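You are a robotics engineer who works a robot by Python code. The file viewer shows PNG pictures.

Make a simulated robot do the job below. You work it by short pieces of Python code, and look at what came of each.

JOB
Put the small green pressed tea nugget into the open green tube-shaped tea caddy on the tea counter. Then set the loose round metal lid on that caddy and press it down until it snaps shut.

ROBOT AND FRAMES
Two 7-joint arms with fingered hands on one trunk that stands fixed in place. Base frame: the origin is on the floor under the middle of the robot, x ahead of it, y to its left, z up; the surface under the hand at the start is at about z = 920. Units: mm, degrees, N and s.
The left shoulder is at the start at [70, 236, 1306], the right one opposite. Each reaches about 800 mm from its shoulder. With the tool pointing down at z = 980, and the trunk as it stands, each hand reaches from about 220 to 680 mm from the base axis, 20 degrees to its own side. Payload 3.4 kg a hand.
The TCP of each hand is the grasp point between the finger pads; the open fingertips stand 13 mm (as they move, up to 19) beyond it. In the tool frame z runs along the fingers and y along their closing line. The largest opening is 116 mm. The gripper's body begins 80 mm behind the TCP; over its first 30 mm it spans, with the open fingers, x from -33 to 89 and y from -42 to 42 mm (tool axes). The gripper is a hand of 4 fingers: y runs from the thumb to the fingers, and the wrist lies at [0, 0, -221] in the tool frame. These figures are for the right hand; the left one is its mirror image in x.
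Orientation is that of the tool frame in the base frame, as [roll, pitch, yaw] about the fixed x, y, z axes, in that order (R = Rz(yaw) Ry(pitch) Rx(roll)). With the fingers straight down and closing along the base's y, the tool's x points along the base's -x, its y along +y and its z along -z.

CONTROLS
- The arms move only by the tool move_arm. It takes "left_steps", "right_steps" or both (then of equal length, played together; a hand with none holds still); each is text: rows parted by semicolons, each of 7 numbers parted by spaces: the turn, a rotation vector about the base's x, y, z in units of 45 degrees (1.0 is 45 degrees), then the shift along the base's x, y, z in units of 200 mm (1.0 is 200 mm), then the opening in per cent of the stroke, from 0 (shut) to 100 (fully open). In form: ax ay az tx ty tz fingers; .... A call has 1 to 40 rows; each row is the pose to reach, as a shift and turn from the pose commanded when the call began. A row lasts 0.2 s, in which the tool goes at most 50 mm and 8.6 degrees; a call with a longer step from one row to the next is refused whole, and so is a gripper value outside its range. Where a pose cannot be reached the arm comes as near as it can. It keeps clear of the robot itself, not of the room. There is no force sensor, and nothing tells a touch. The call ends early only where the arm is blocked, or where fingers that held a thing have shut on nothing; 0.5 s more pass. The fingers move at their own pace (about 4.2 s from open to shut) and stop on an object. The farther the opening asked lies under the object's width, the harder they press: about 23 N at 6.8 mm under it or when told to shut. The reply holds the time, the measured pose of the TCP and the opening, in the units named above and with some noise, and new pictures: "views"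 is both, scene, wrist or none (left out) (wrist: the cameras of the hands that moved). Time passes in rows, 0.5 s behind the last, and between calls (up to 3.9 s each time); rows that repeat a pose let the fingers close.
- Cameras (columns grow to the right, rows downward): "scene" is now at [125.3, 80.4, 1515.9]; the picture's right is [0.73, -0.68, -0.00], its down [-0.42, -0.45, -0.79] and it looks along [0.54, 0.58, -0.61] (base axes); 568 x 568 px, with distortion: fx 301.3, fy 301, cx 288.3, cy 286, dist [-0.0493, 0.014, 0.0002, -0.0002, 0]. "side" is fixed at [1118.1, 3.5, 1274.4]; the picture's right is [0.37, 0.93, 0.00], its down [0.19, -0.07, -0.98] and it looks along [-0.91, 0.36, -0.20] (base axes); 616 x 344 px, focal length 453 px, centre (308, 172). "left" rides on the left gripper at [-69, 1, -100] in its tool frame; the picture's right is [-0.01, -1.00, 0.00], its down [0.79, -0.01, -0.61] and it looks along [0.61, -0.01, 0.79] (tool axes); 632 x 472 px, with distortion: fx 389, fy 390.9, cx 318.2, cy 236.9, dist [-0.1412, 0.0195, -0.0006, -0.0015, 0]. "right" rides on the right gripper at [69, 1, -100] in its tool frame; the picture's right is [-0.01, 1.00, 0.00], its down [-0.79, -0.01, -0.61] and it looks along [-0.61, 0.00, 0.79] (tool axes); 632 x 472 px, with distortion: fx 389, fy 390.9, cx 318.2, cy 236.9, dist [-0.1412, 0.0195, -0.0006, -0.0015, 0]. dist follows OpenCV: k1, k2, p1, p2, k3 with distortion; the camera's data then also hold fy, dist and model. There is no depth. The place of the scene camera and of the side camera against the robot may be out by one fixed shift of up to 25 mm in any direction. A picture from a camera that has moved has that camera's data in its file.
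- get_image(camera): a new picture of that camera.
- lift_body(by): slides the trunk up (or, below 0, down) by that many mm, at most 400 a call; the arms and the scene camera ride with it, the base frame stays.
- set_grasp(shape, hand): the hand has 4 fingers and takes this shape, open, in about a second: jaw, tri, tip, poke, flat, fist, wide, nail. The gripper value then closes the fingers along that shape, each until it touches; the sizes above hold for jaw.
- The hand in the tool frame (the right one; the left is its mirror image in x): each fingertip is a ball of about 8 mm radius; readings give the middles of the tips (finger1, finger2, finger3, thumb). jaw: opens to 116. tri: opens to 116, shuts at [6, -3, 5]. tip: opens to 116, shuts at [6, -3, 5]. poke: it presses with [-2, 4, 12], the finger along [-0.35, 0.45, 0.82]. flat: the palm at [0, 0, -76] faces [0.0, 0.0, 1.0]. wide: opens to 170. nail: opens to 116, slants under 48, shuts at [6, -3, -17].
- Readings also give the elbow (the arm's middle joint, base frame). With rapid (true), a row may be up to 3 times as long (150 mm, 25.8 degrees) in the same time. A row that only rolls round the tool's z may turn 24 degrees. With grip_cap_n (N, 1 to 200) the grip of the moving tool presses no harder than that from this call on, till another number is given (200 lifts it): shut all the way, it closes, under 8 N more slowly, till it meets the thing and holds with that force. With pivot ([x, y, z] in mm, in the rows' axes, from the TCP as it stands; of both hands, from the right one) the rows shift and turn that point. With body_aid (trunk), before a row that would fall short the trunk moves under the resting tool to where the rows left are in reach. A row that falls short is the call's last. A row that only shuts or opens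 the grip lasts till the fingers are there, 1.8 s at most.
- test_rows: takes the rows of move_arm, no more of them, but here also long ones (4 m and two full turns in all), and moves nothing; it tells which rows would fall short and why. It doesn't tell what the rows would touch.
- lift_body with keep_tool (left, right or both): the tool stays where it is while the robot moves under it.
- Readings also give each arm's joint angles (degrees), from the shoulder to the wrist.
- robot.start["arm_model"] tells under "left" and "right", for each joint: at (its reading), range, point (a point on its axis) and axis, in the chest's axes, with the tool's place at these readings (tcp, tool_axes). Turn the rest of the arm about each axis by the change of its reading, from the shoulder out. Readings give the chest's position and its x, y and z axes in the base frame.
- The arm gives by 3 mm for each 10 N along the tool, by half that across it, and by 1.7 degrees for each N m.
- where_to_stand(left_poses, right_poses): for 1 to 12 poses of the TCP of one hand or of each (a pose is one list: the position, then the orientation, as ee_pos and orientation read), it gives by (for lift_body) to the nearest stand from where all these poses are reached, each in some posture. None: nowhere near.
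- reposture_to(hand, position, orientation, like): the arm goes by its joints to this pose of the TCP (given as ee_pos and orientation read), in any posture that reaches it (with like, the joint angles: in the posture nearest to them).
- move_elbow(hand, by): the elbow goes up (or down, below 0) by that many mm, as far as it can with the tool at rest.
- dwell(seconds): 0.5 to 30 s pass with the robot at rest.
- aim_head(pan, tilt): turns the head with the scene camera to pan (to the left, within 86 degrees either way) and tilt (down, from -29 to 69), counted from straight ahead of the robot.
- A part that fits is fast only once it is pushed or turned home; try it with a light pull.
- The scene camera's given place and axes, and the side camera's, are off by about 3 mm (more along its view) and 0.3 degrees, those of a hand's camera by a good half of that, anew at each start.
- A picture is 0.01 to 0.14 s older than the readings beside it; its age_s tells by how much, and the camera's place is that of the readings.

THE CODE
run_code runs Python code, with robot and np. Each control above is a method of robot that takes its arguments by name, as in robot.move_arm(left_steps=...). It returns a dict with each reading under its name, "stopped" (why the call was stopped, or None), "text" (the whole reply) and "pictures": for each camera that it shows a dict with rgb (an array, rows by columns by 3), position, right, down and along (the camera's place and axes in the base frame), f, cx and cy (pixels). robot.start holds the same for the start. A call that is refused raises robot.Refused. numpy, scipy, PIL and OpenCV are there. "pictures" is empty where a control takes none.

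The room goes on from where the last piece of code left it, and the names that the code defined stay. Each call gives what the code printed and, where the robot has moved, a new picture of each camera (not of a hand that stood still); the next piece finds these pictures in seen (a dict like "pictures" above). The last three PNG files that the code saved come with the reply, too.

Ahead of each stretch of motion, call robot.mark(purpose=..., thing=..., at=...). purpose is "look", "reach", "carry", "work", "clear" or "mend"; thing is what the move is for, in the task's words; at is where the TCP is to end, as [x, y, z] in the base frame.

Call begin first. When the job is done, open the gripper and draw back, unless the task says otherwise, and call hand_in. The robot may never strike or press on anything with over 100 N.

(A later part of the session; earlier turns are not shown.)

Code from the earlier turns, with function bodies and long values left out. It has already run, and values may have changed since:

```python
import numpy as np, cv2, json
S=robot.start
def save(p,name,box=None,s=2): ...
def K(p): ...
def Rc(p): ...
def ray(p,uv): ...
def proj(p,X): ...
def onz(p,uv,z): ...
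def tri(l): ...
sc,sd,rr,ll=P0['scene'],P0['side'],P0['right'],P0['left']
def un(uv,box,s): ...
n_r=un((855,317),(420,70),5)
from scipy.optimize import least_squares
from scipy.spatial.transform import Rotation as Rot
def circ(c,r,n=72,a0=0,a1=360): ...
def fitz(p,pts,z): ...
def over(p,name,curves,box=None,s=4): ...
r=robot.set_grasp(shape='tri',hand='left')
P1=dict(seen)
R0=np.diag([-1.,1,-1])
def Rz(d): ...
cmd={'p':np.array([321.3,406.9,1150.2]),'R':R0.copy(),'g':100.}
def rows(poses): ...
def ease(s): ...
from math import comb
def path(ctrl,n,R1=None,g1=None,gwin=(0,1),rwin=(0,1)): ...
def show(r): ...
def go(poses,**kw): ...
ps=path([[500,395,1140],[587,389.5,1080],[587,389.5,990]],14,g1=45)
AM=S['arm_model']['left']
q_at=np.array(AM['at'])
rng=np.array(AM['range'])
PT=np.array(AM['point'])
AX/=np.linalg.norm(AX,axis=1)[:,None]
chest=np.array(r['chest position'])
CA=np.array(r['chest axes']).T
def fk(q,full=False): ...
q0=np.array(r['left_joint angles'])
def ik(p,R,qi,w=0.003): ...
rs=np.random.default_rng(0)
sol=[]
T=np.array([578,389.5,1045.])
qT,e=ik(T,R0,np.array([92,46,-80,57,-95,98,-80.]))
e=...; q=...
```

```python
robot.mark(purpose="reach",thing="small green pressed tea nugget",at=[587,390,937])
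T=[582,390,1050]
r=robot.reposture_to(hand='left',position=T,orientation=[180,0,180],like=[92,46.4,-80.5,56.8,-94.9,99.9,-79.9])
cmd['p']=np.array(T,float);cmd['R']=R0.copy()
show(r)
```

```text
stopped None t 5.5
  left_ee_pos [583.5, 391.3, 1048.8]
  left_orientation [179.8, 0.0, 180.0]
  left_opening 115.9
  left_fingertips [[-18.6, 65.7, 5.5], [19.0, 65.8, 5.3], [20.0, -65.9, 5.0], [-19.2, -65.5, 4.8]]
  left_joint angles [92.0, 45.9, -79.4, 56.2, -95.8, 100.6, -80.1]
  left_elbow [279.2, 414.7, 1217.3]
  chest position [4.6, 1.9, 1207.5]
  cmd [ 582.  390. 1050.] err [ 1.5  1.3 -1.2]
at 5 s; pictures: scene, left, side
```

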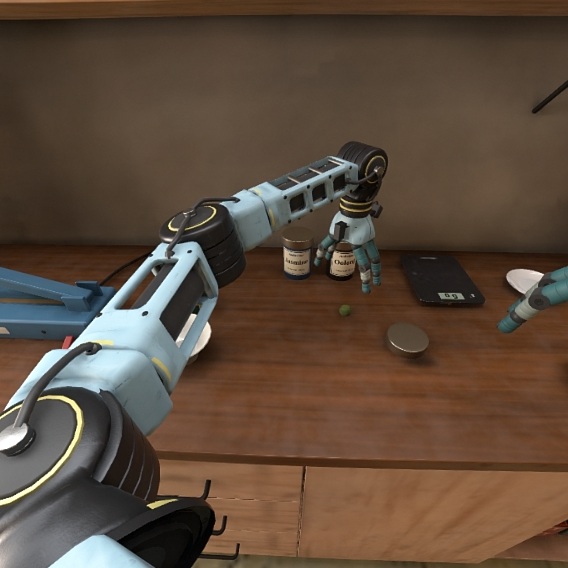

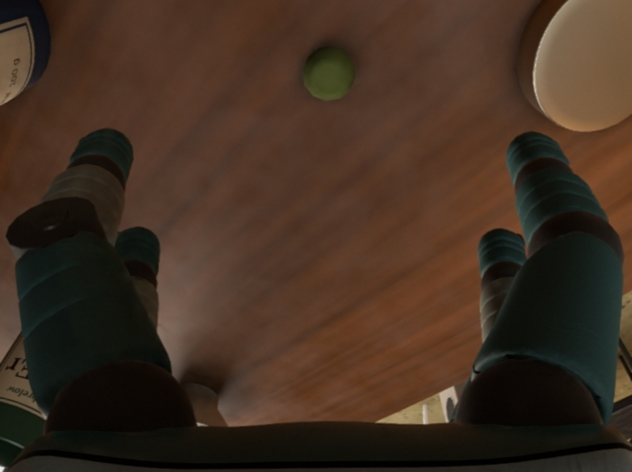

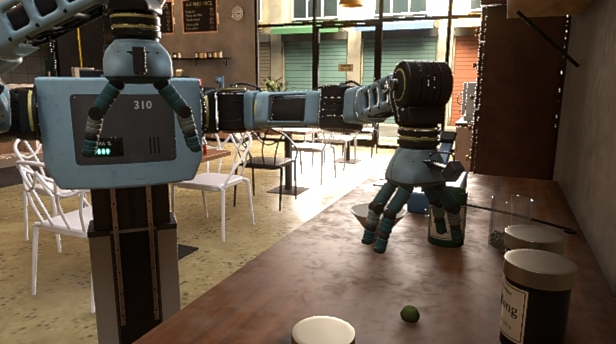

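```python
P2=dict(seen)
def nug(p,near,rad=70):
    im=np.asarray(p['rgb']).astype(float)
    m=((im[...,1]>im[...,0]*0.93)&(im[...,1]>im[...,2]*1.45)).astype(np.uint8)
    yy,xx=np.mgrid[:m.shape[0],:m.shape[1]];m[np.hypot(xx-near[0],yy-near[1])>rad]=0
    n,lab,st,ce=cv2.connectedComponentsWithStats(cv2.morphologyEx(m,cv2.MORPH_CLOSE,np.ones((3,3))))
    i=1+np.argmax(st[1:,4]);return ce[i],st[i]
c,st=nug(P2['left'],(328,72));print(c,st,P2['left']['position'])
print(tri([(P2['left'],c),(rr,n_r)]))
for z in (928,932,936):
    X=onz(P2['left'],c,z);print(X,np.linalg.norm(onz(P2['left'],(st[0]-.5,c[1]),z)-onz(P2['left'],(st[0]+st[2]-.5,c[1]),z)))
save(P2['left'],'a.png',(280,0,632,160),4)
```

```text
[328.5  73.6] [ 303   47   51   53 2025] [ 651.3  391.7 1149.4]
(array([594.8, 386.9, 930.4]), [array([ 1.2, -1. , -0.3]), array([-1.2,  1. ,  0.3])])
[595.5 385.9 928. ] 28.242821312610694
[596.5 386.  932. ] 27.73256257164215
[597.5 386.1 936. ] 27.222303830673603
at 5 s; pictures: a.png
```

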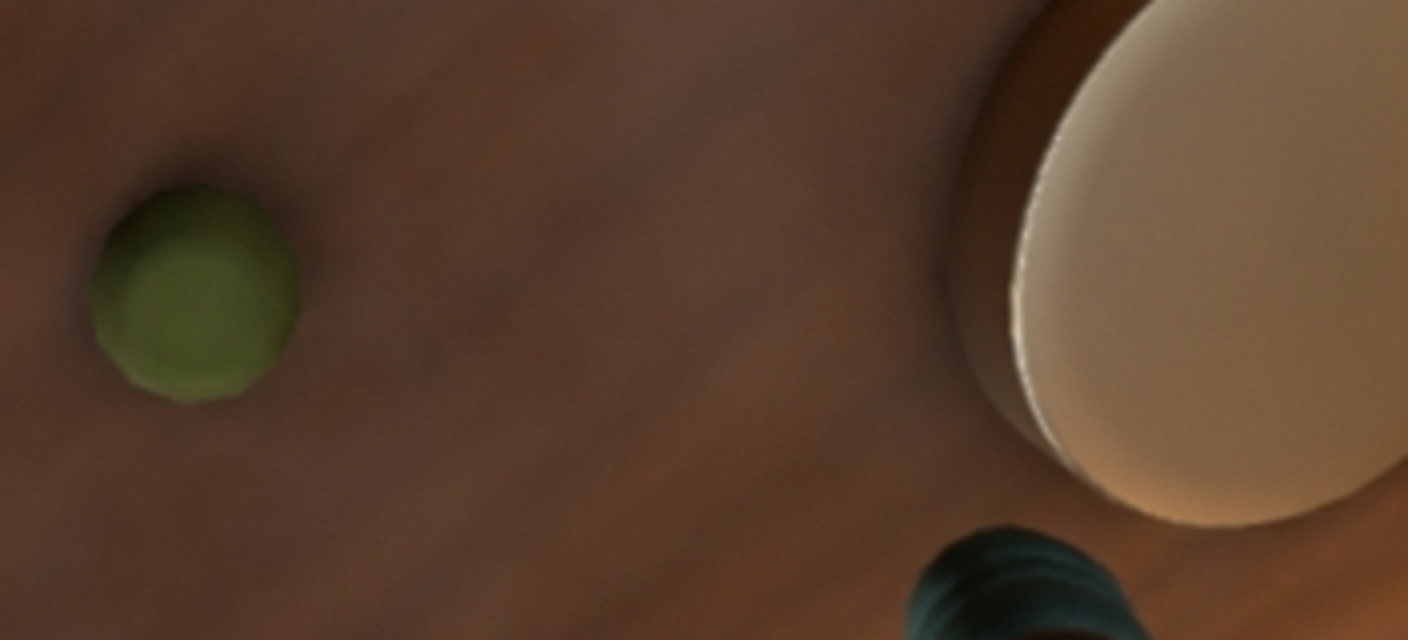

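```python
robot.mark(purpose="reach",thing="small green pressed tea nugget",at=[589,388,941])
r=go(path([[588,388,1010],[588,388,968]],11,g1=44))
```

```text
stopped None t 9.2
  left_ee_pos [586.8, 388.1, 968.1]
  left_orientation [-180.0, -0.1, 179.9]
  left_opening 50.8
  left_fingertips [[-19.6, 32.5, 4.8], [19.5, 33.2, 3.3], [19.1, -33.1, 5.3], [-19.5, -33.0, 3.4]]
  left_joint angles [83.5, 45.9, -80.6, 56.6, -96.4, 91.4, -79.8]
  left_elbow [279.1, 413.2, 1185.4]
  chest position [4.6, 1.6, 1207.5]
  cmd [588. 388. 968.] err [-1.2  0.1  0.1]
at 9 s; pictures: scene, left, side
```

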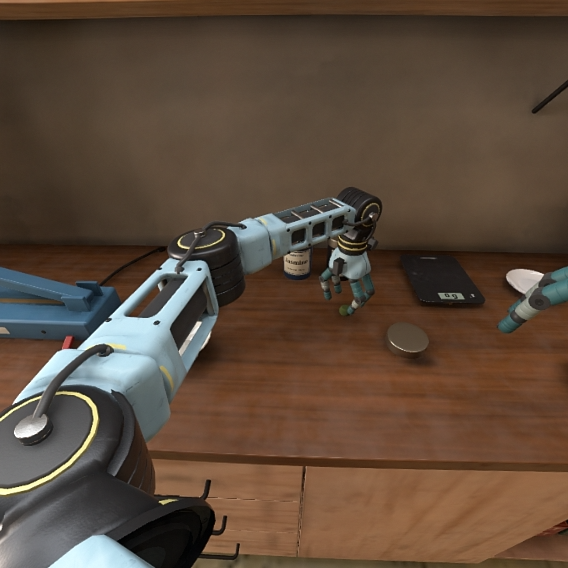

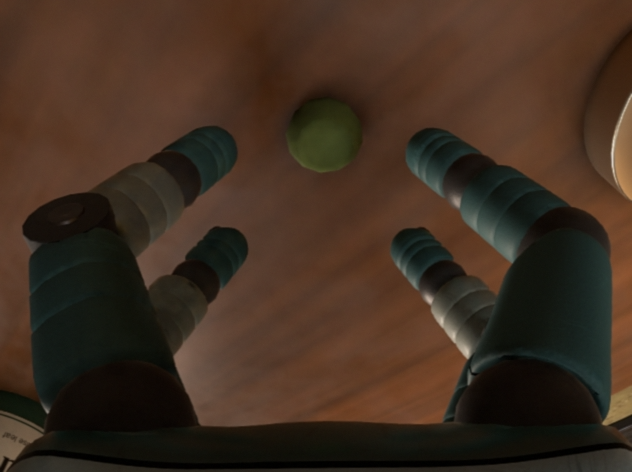

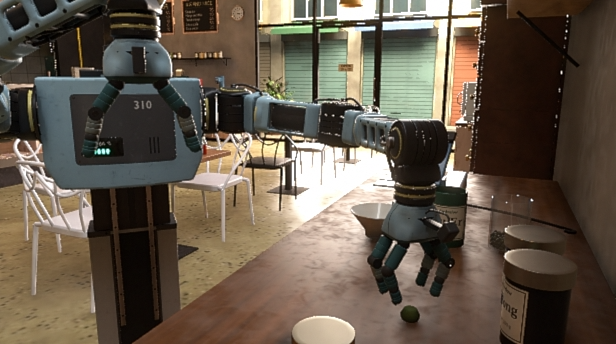

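```python
P3=dict(seen);r3=r
c3,st3=nug(P3['left'],(325,135));print(c3,st3,P3['left']['position'])
print(tri([(P2['left'],c),(P3['left'],c3)]), tri([(P2['left'],c),(P3['left'],c3),(rr,n_r)]))
for z in (928,931,934):
    X=onz(P3['left'],c3,z);print(X,np.linalg.norm(onz(P3['left'],(st3[0]-.5,c3[1]),z)-onz(P3['left'],(st3[0]+st3[2]-.5,c3[1]),z)))
def toolR(r): return Rot.from_euler('xyz',r['left_orientation'],degrees=True).as_matrix()
def tips(r): return np.array(r['left_ee_pos'])+np.array(r['left_fingertips'])@toolR(r).T
def ball(p,c,rad,n=48):
    v=np.array(c)-p['position'];d=np.linalg.norm(v);v/=d
    a=np.cross(v,[0.1,0.2,1]);a/=np.linalg.norm(a);b=np.cross(v,a);t=np.linspace(0,2*np.pi,n)
    rr_=rad/np.sqrt(1-(rad/d)**2)
    return c+rr_*(np.outer(np.cos(t),a)+np.outer(np.sin(t),b))
N=np.array([595.5,386,931.])
for nm,f,box,s in (('left','a.png',(150,80,500,300),4),('side','b.png',(350,240,470,344),9),('scene','c.png',(300,270,440,370),9)):
    p=P3[nm];over(p,f,[np.vstack([ball(p,t,8) for t in tips(r)]),ball(p,N,13.5)],box,s)
```

```text
[323.6 135.5] [ 287   99   73   73 3998] [ 656.4  388.5 1069.8]
(array([593.2, 385.6, 919. ]), [array([ 0. ,  0.1, -0. ]), array([-0. , -0.1,  0. ])]) (array([595.7, 386.7, 929.3]), [array([ 0.2, -0.8, -0. ]), array([ 1.6, -1. , -0.7]), array([-1.8,  1.7,  0.7])])
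[597.  385.7 928. ] 28.210571003235856
[598.2 385.8 931. ] 27.613732406552494
[599.5 385.8 934. ] 27.016893809869014
at 9 s; pictures: a.png, b.png, c.png
```

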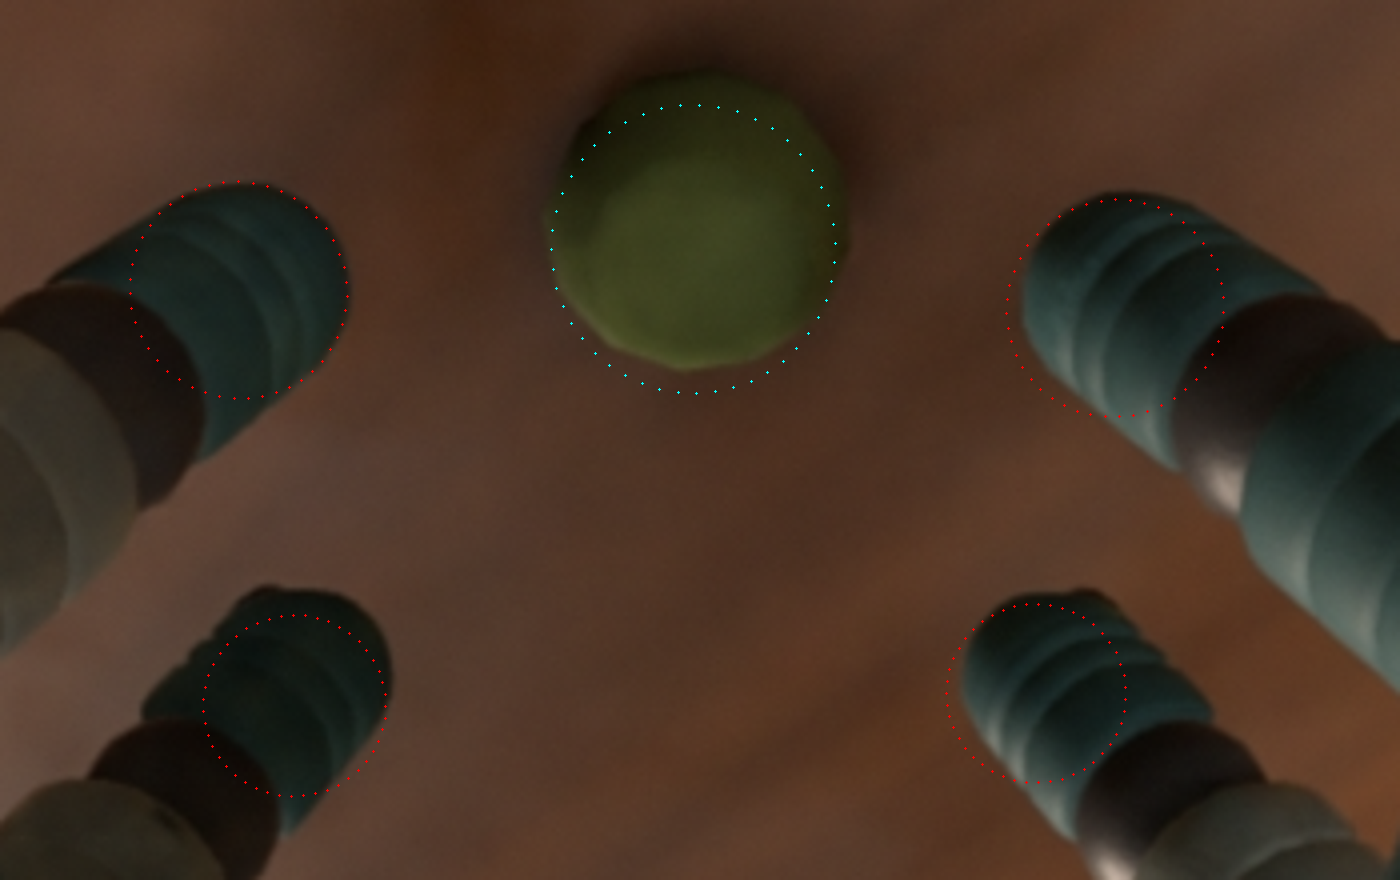

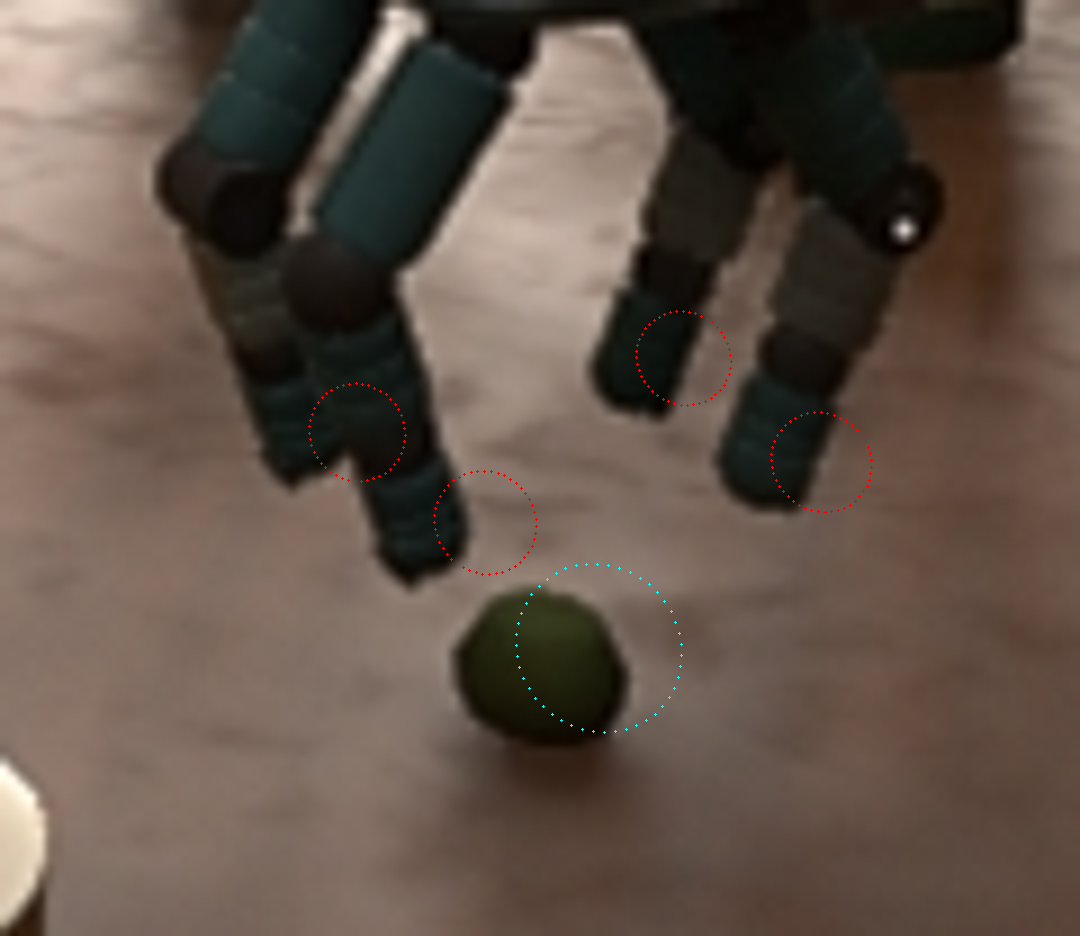

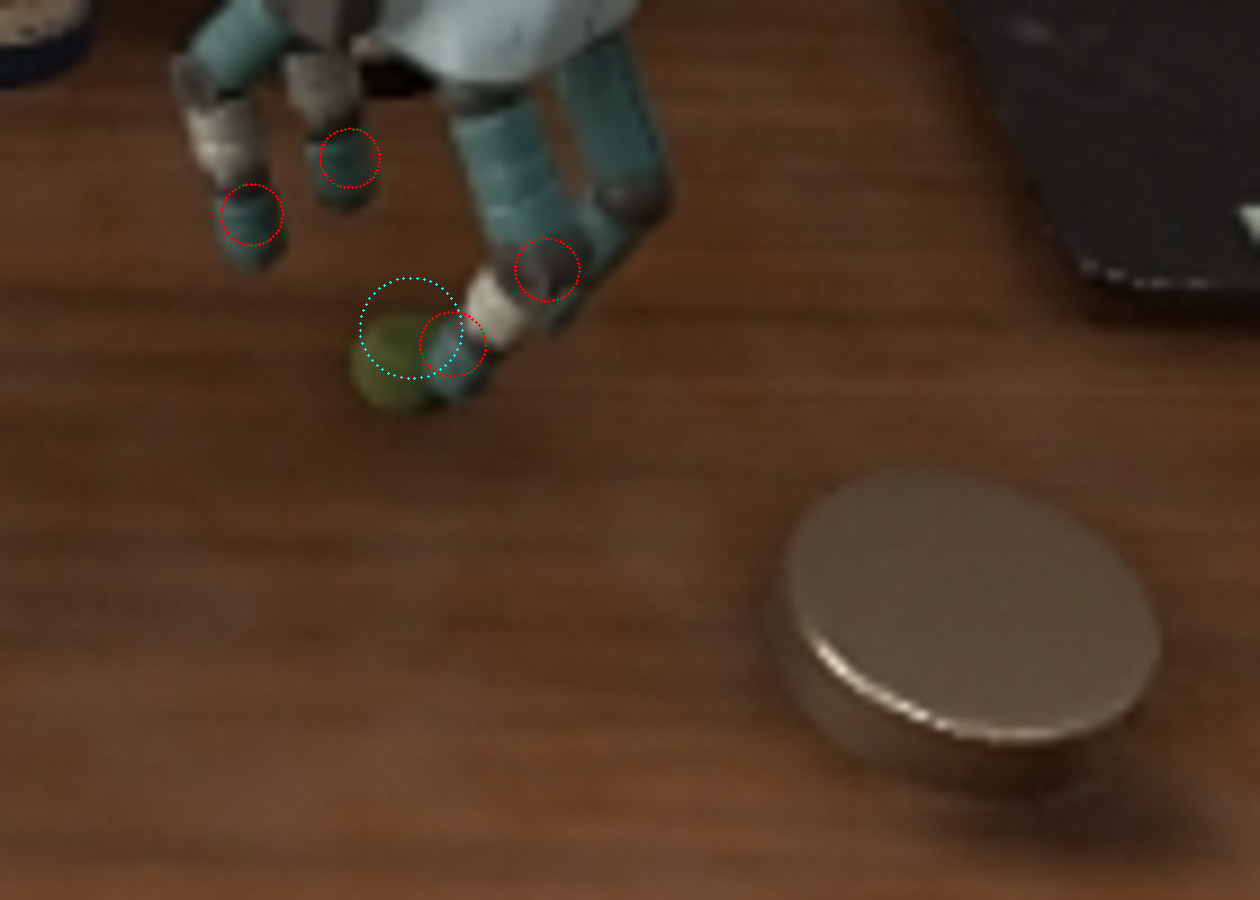

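```python
def avg(cam,n=8):
    L=[robot.get_image(camera=cam) for _ in range(n)]
    ps=[x['pictures'][cam] for x in L]
    p=dict(ps[0])
    for k in ('rgb','position','right','down','along'): p[k]=np.mean([np.asarray(x[k],float) for x in ps],axis=0)
    p['std']=np.std([x['position'] for x in ps],axis=0)
    return p,L[-1]
A3,x=avg('left');print(x['text']);print(A3['position'],A3['std'],A3['along'].round(4).tolist())
c3,st3=nug(A3,(325,135))
for z in (927,929,931): print(onz(A3,c3,z))
As3,_=avg('side',6);Ac3,_=avg('scene',6);print(Ac3['position'],Ac3['std'])
save(As3,'a.png',(385,290,435,335),20)
```

```text
taken
[ 656.4  388.5 1069.8] [0. 0. 0.] [-0.6075, -0.0062, -0.7943]
[596.5 385.7 927. ]
[597.4 385.7 929. ]
[598.2 385.8 931. ]
[ 126.8   80.1 1415.8] [0. 0. 0.]
at 9 s; pictures: a.png
```

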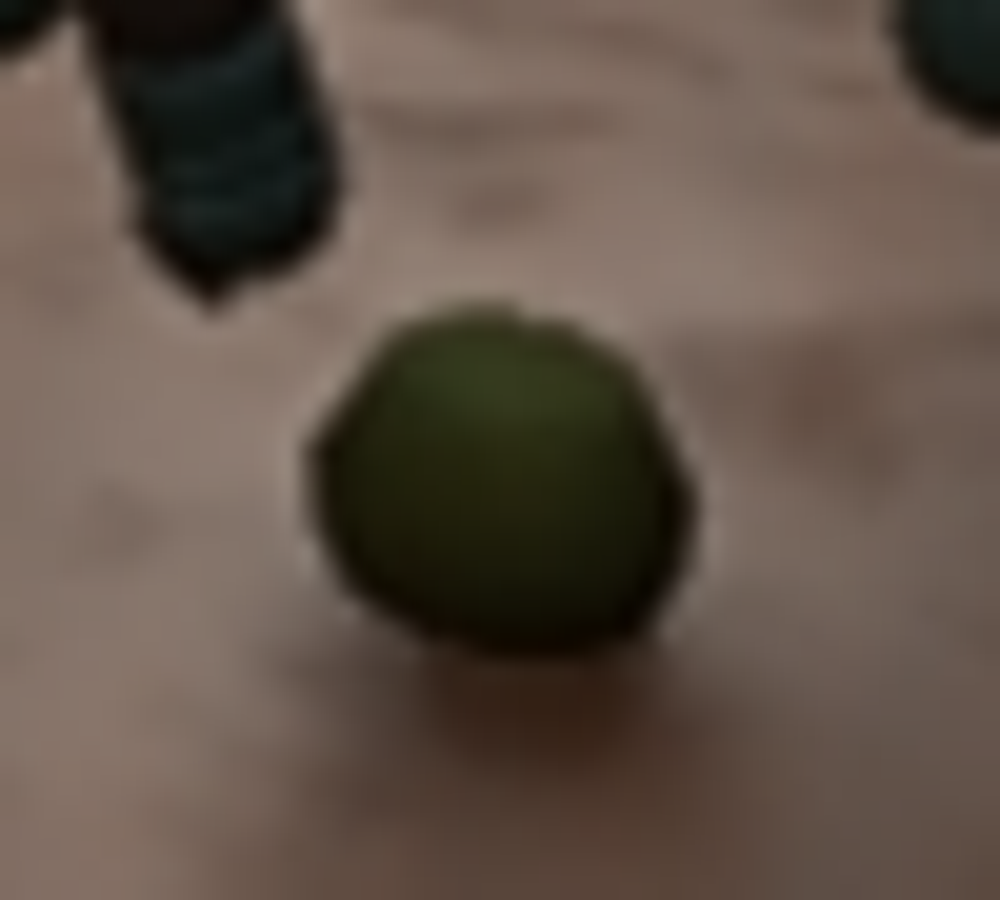

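```python
robot.mark(purpose="reach",thing="small green pressed tea nugget",at=[577.8,386.5,934.5])
r=go(path([[577.8,386.5,958],[577.8,386.5,934.5]],6,g1=31))
print(tips(r))
```

```text
stopped None t 11.0
  left_ee_pos [578.0, 386.0, 933.6]
  left_orientation [-180.0, -0.1, 180.0]
  left_opening 35.9
  left_fingertips [[-19.7, 24.8, 4.1], [18.1, 24.9, 3.4], [18.9, -24.5, 3.5], [-18.6, -26.4, 4.3]]
  left_joint angles [79.6, 47.9, -81.1, 60.2, -96.7, 87.5, -78.1]
  left_elbow [272.3, 420.1, 1175.3]
  chest position [4.7, 1.6, 1207.5]
  cmd [577.8 386.5 934.5] err [ 0.2 -0.5 -0.9]
[[597.7 410.8 929.5]
 [559.9 410.9 930.2]
 [559.1 361.5 930.1]
 [596.6 359.6 929.3]]
at 11 s; pictures: scene, left, side
```

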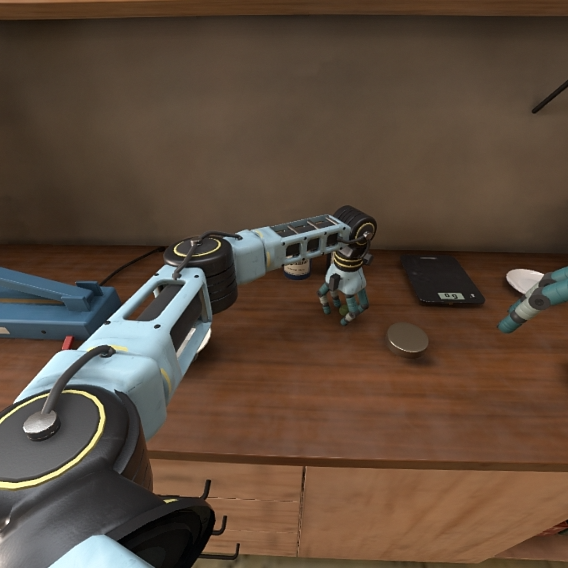

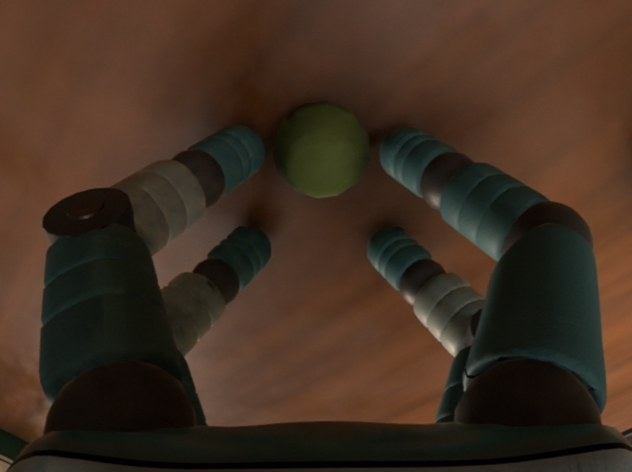

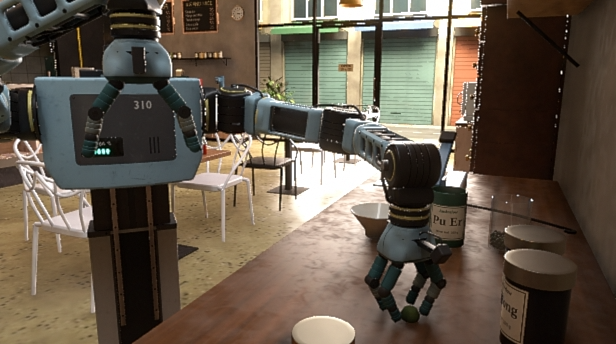

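```python
P4=dict(seen)
save(P4['side'],'a.png',(360,270,450,340),12)
r=go([(cmd['p'],R0,0)],grip_cap_n=8)
print(tips(r))
```

```text
stopped None t 13.9
  left_ee_pos [577.9, 385.9, 933.7]
  left_orientation [-180.0, -0.1, 179.9]
  left_opening 17.1
  left_fingertips [[-19.0, 22.3, 4.3], [19.1, 4.1, 4.3], [19.1, -6.7, 4.9], [-18.4, -19.4, 3.9]]
  left_joint angles [79.6, 47.9, -81.1, 60.3, -96.7, 87.5, -78.1]
  left_elbow [272.3, 420.1, 1175.3]
  chest position [4.6, 1.6, 1207.5]
  cmd [577.8 386.5 934.5] err [ 0.1 -0.6 -0.8]
[[596.9 408.2 929.4]
 [558.8 390.  929.4]
 [558.8 379.2 928.8]
 [596.3 366.5 929.8]]
at 14 s; pictures: scene, left, side, a.png
```

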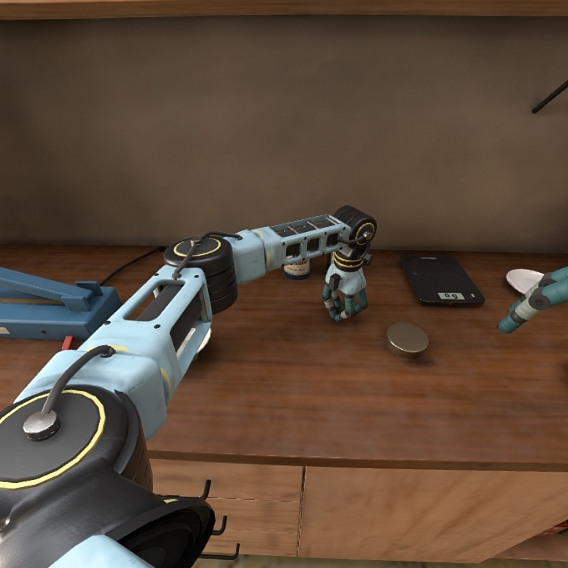

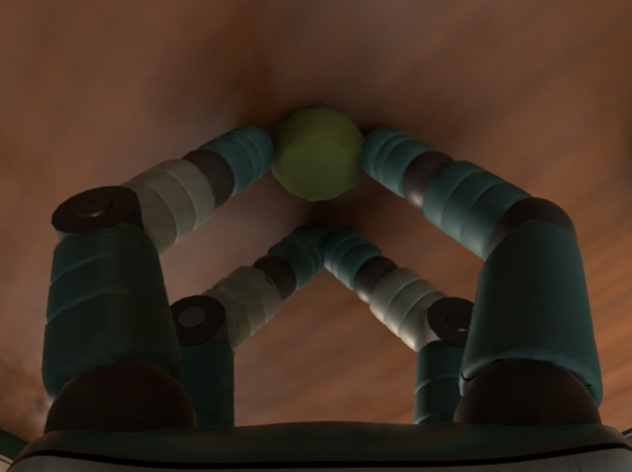

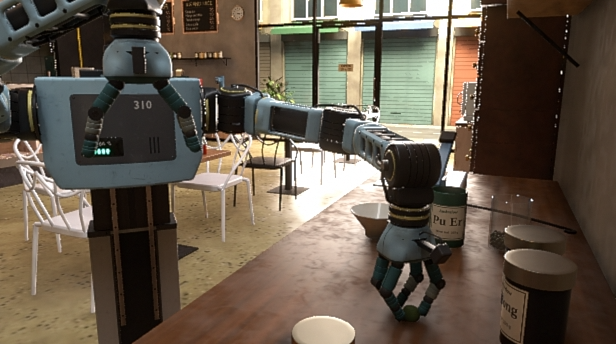

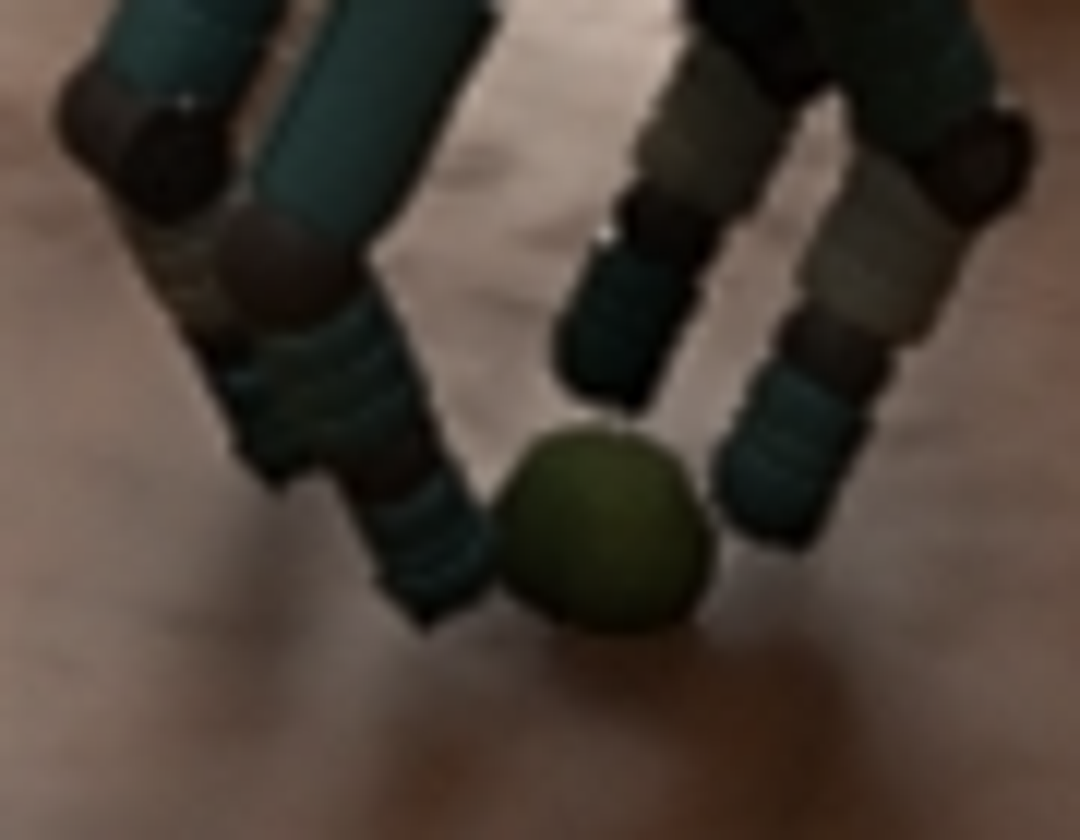

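```python
R45=Rz(45)@R0
ps=path([[577.8,386.5,1090],[480,480,1120],[335,651,1110],[335,651,1085]],24,R1=R45,rwin=(0.2,0.95))
print(max(np.linalg.norm(np.diff([p[0] for p in ps],axis=0),axis=1)))
t=robot.test_rows(left_steps=rows(ps));print(t['text'])
if 'fall short:' not in t['text']:
    robot.mark(purpose="carry",thing="small green pressed tea nugget",at=[335,651,1035])
    r=go(ps)
```

```text
28.392328821582034
every row is in reach
left fingertips at the last pose, as now bent (base frame): [[333.0, 680.0, 1081.0], [319.0, 640.0, 1081.0], [327.0, 633.0, 1081.0], [362.0, 651.0, 1081.0]]
time_s: 17.3
left_ee_pos: [438.1, 535.0, 1101.7]
left_orientation: [-179.8, 0.0, -155.1]
left_opening: 0.1
left_shape: tri
left_fingertips: [[-18.5, 9.6, 4.8], [18.8, 6.0, 6.0], [19.0, -6.9, 5.3], [-19.7, -8.8, 4.7]]
left_joint angles: [93.6, 78.7, -72.7, 78.1, -93.6, 110.3, -66.3]
left_elbow: [154.3, 500.6, 1218.2]
right_ee_pos: [479.8, 24.6, 1190.0]
right_orientation: [-179.8, -0.2, -180.0]
right_opening: 115.9
right_shape: jaw
right_fingertips: [[19.4, 65.5, 6.0], [-19.1, 66.3, 5.0], [-18.8, -65.5, 5.0], [18.7, -65.5, 4.8]]
right_joint angles: [105.4, 1.2, -71.0, 61.7, -84.9, 114.0, 154.2]
right_elbow: [331.5, -215.8, 1287.1]
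left joints allow a turn about the tool's z of: [100.0, -230.0]
trunk travel left (down, up): [-713.0, 227.0]
chest position: [2.5, 3.8, 1205.6]
chest axes: [[1.0, -0.0001, -0.0024], [0.0, 1.0, -0.0022], [0.0024, 0.0022, 1.0]]
head pan, tilt: [47.3, 37.8]
stopped in row 15 (left hand): the held thing left the tool; the commanded pose is now the measured one
stopped stopped in row 15 (left hand): the held thing left the tool; the commanded pose is now the measured one t 17.3
  left_ee_pos [438.1, 535.0, 1101.7]
  left_orientation [-179.8, 0.0, -155.1]
  left_opening 0.1
  left_fingertips [[-18.5, 9.6, 4.8], [18.8, 6.0, 6.0], [19.0, -6.9, 5.3], [-19.7, -8.8, 4.7]]
  left_joint angles [93.6, 78.7, -72.7, 78.1, -93.6, 110.3, -66.3]
  left_elbow [154.3, 500.6, 1218.2]
  chest position [2.5, 3.8, 1205.6]
  cmd [ 335.  651. 1085.] err [ 103.1 -116.    16.7]
at 18 s; pictures: scene, left, side
```

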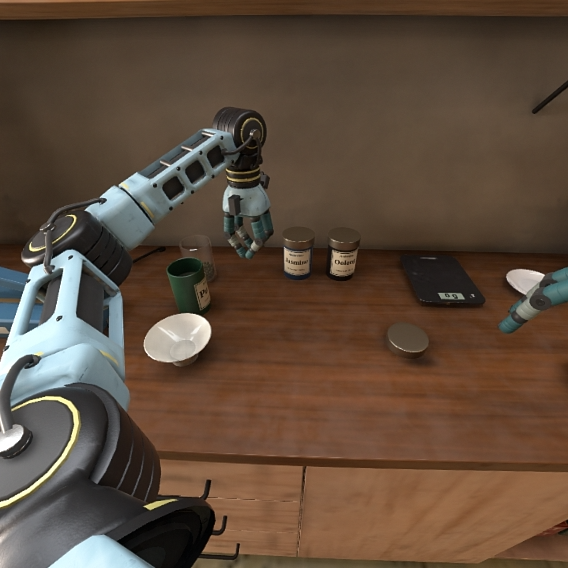

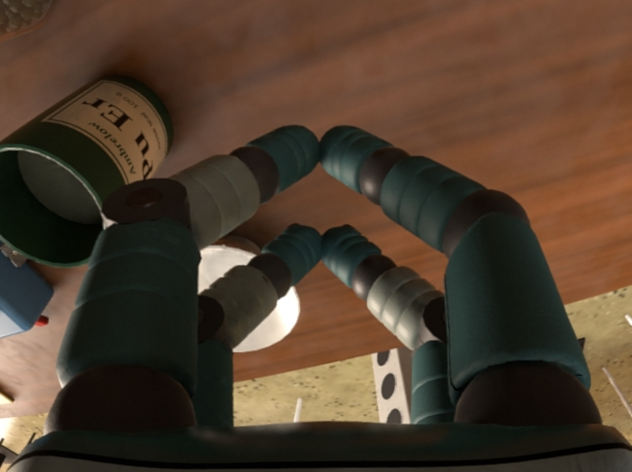

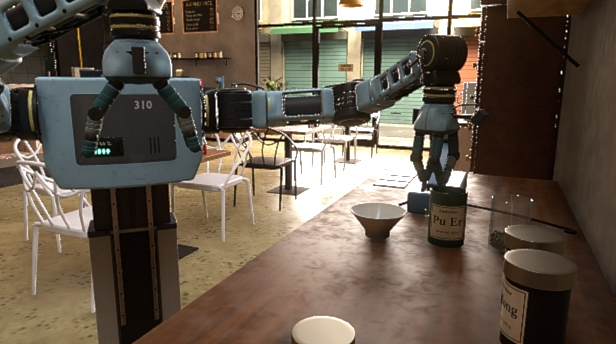

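```python
cmd['p']=np.array(r['left_ee_pos'],float);cmd['R']=toolR(r);cmd['g']=0
P5=dict(seen);r5=r
Ac5,_=avg('scene',4);As5,_=avg('side',4);Ar5,_=avg('right',3)
def gam(p,g=0.7):
    q=dict(p);q['rgb']=255*(np.asarray(p['rgb'],float)/255)**g;return q
save(gam(Ac5),'a.png',(0,200,568,568),3)
save(gam(As5),'b.png',(120,150,616,344),3)
save(gam(Ar5),'c.png',None,2)
```

```text
at 18 s; pictures: a.png, b.png, c.png
```

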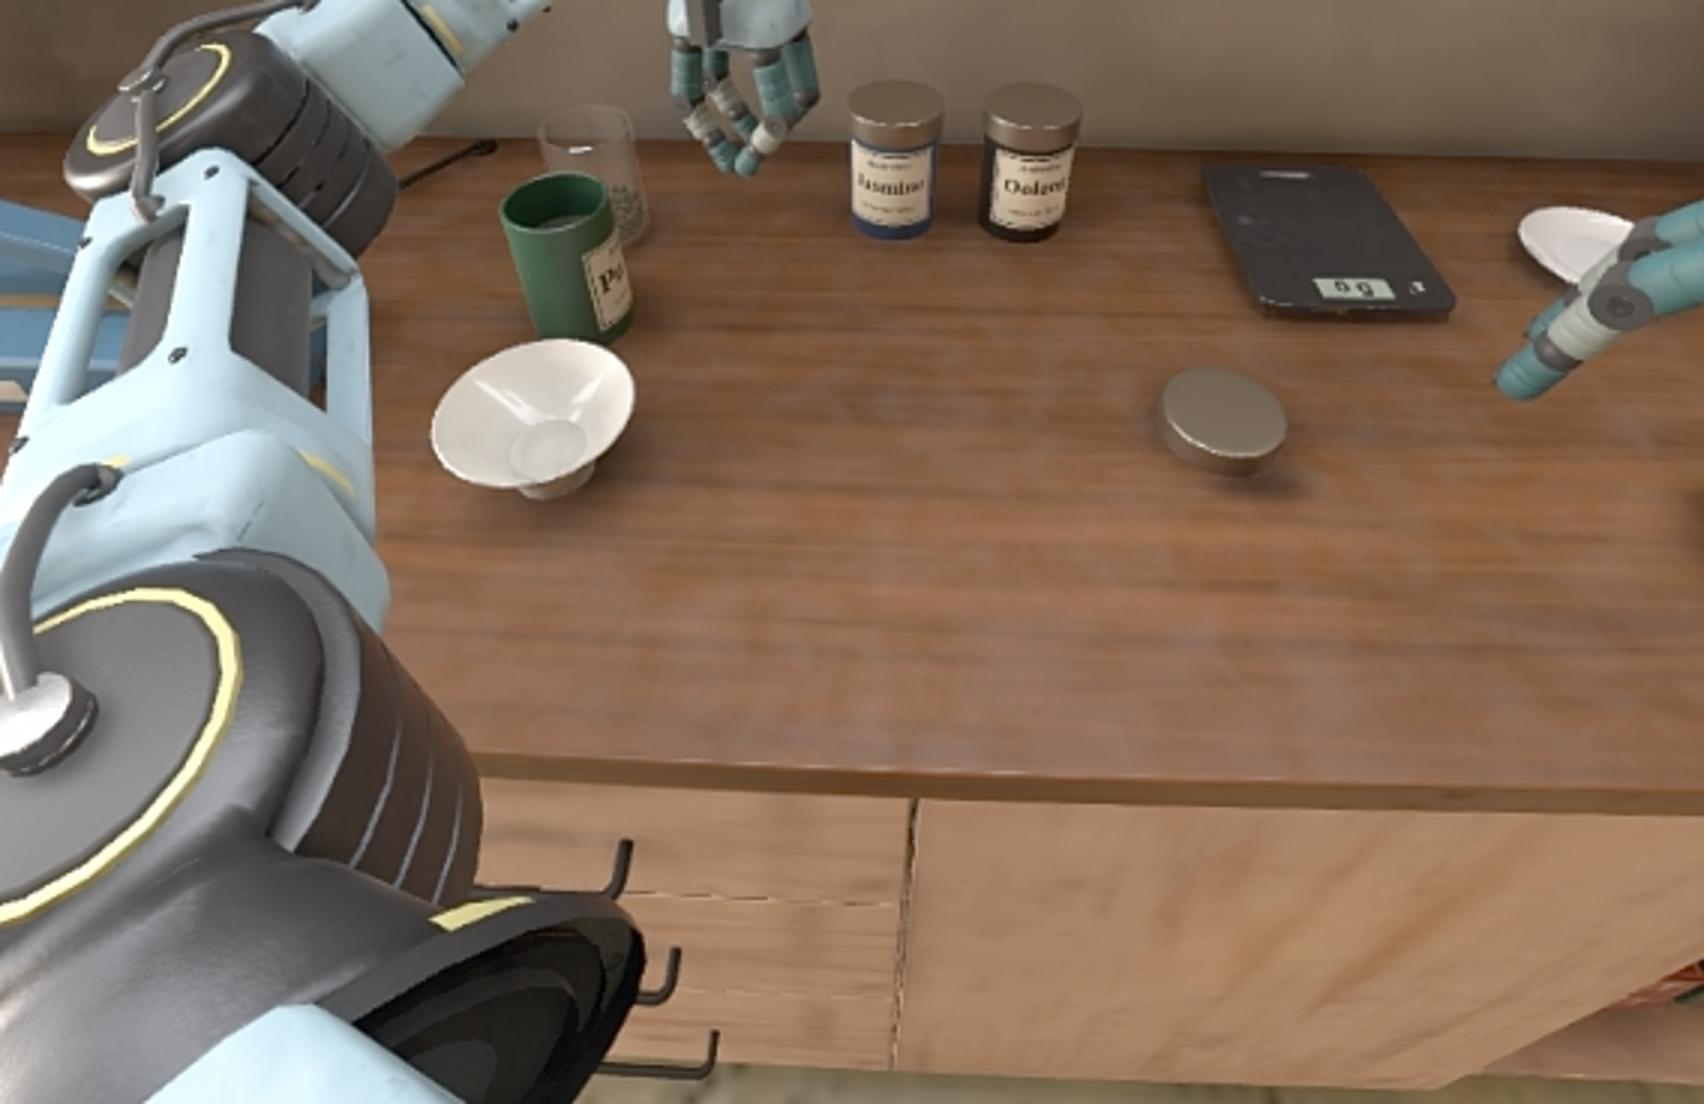

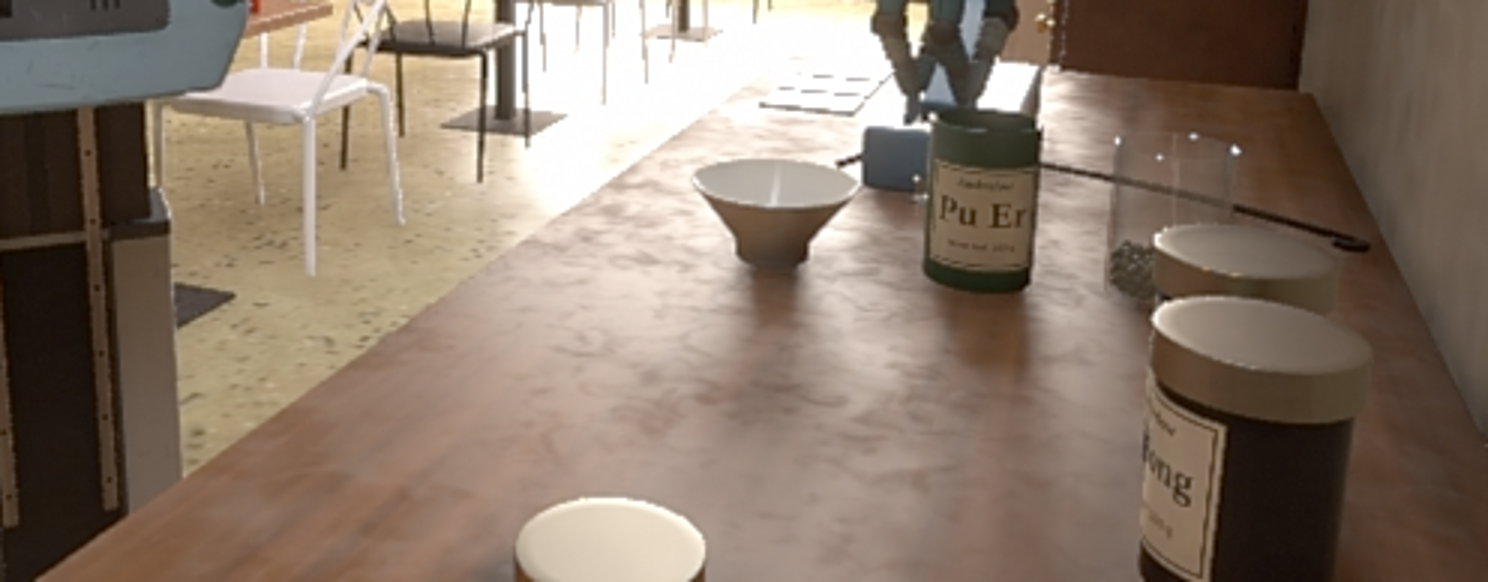

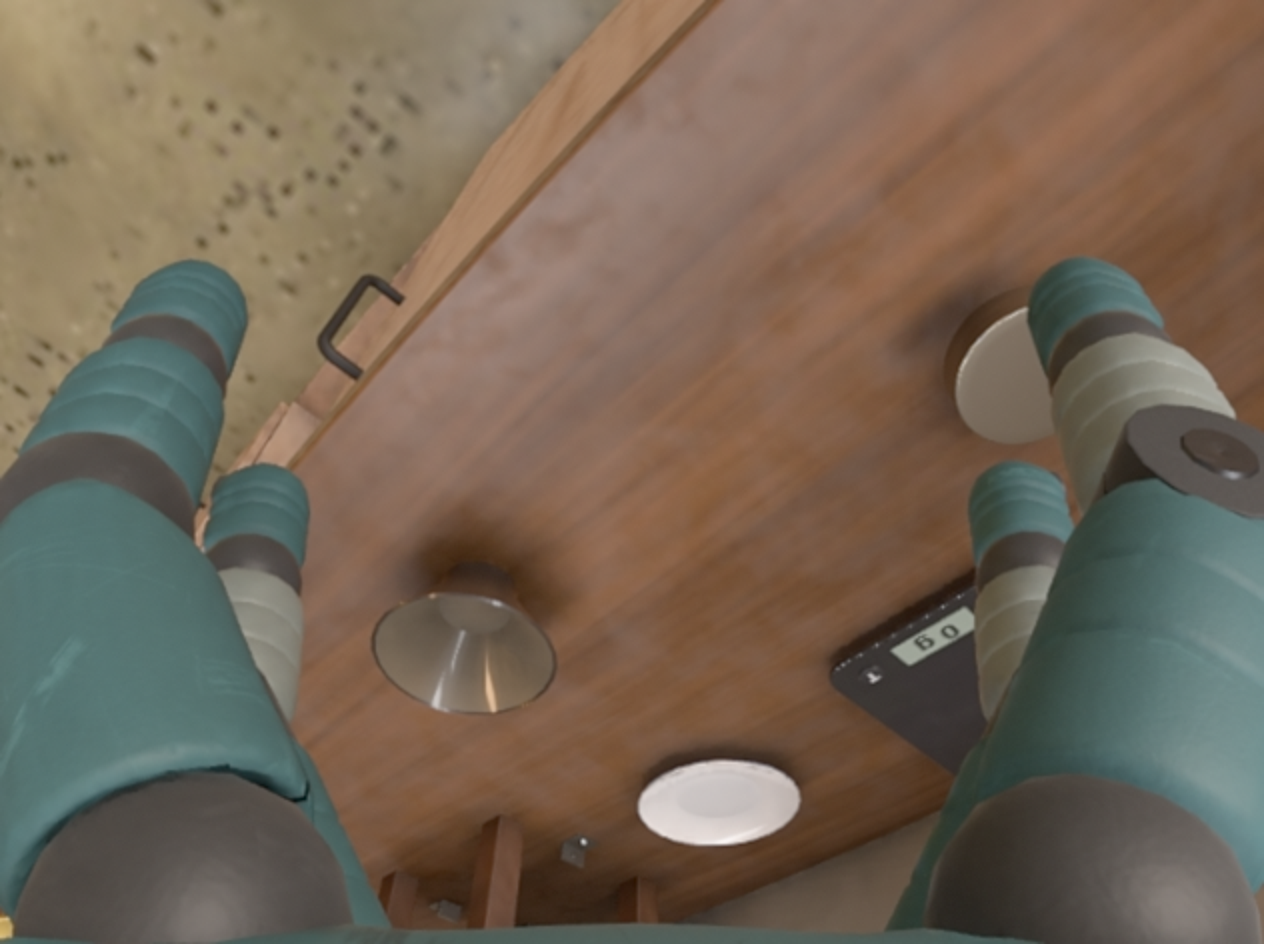

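```python
def diff(a,b,align=False):
    a=np.asarray(a['rgb'],np.float32);b=np.asarray(b['rgb'],np.float32)
    if align:
        W=np.eye(2,3,dtype=np.float32)
        m=np.zeros(a.shape[:2],np.uint8);m[220:,270:]=1
        _,W=cv2.findTransformECC(a.mean(2),b.mean(2),W,cv2.MOTION_AFFINE,(3,100,1e-6),m,5)
        b=cv2.warpAffine(b,W,(a.shape[1],a.shape[0]),flags=cv2.INTER_CUBIC+cv2.WARP_INVERSE_MAP)
    b=b*np.median((a+1)/(b+1),axis=(0,1))
    return {'rgb':np.clip(128+5*cv2.GaussianBlur(a-b,(0,0),0.8),0,255)}
save(diff(As5,P1['side']),'a.png',None,2)
save(diff(Ac5,P1['scene'],True),'b.png',None,2)
save(gam(P5['left']),'c.png',None,2)
```

```text
at 18 s; pictures: a.png, b.png, c.png
```

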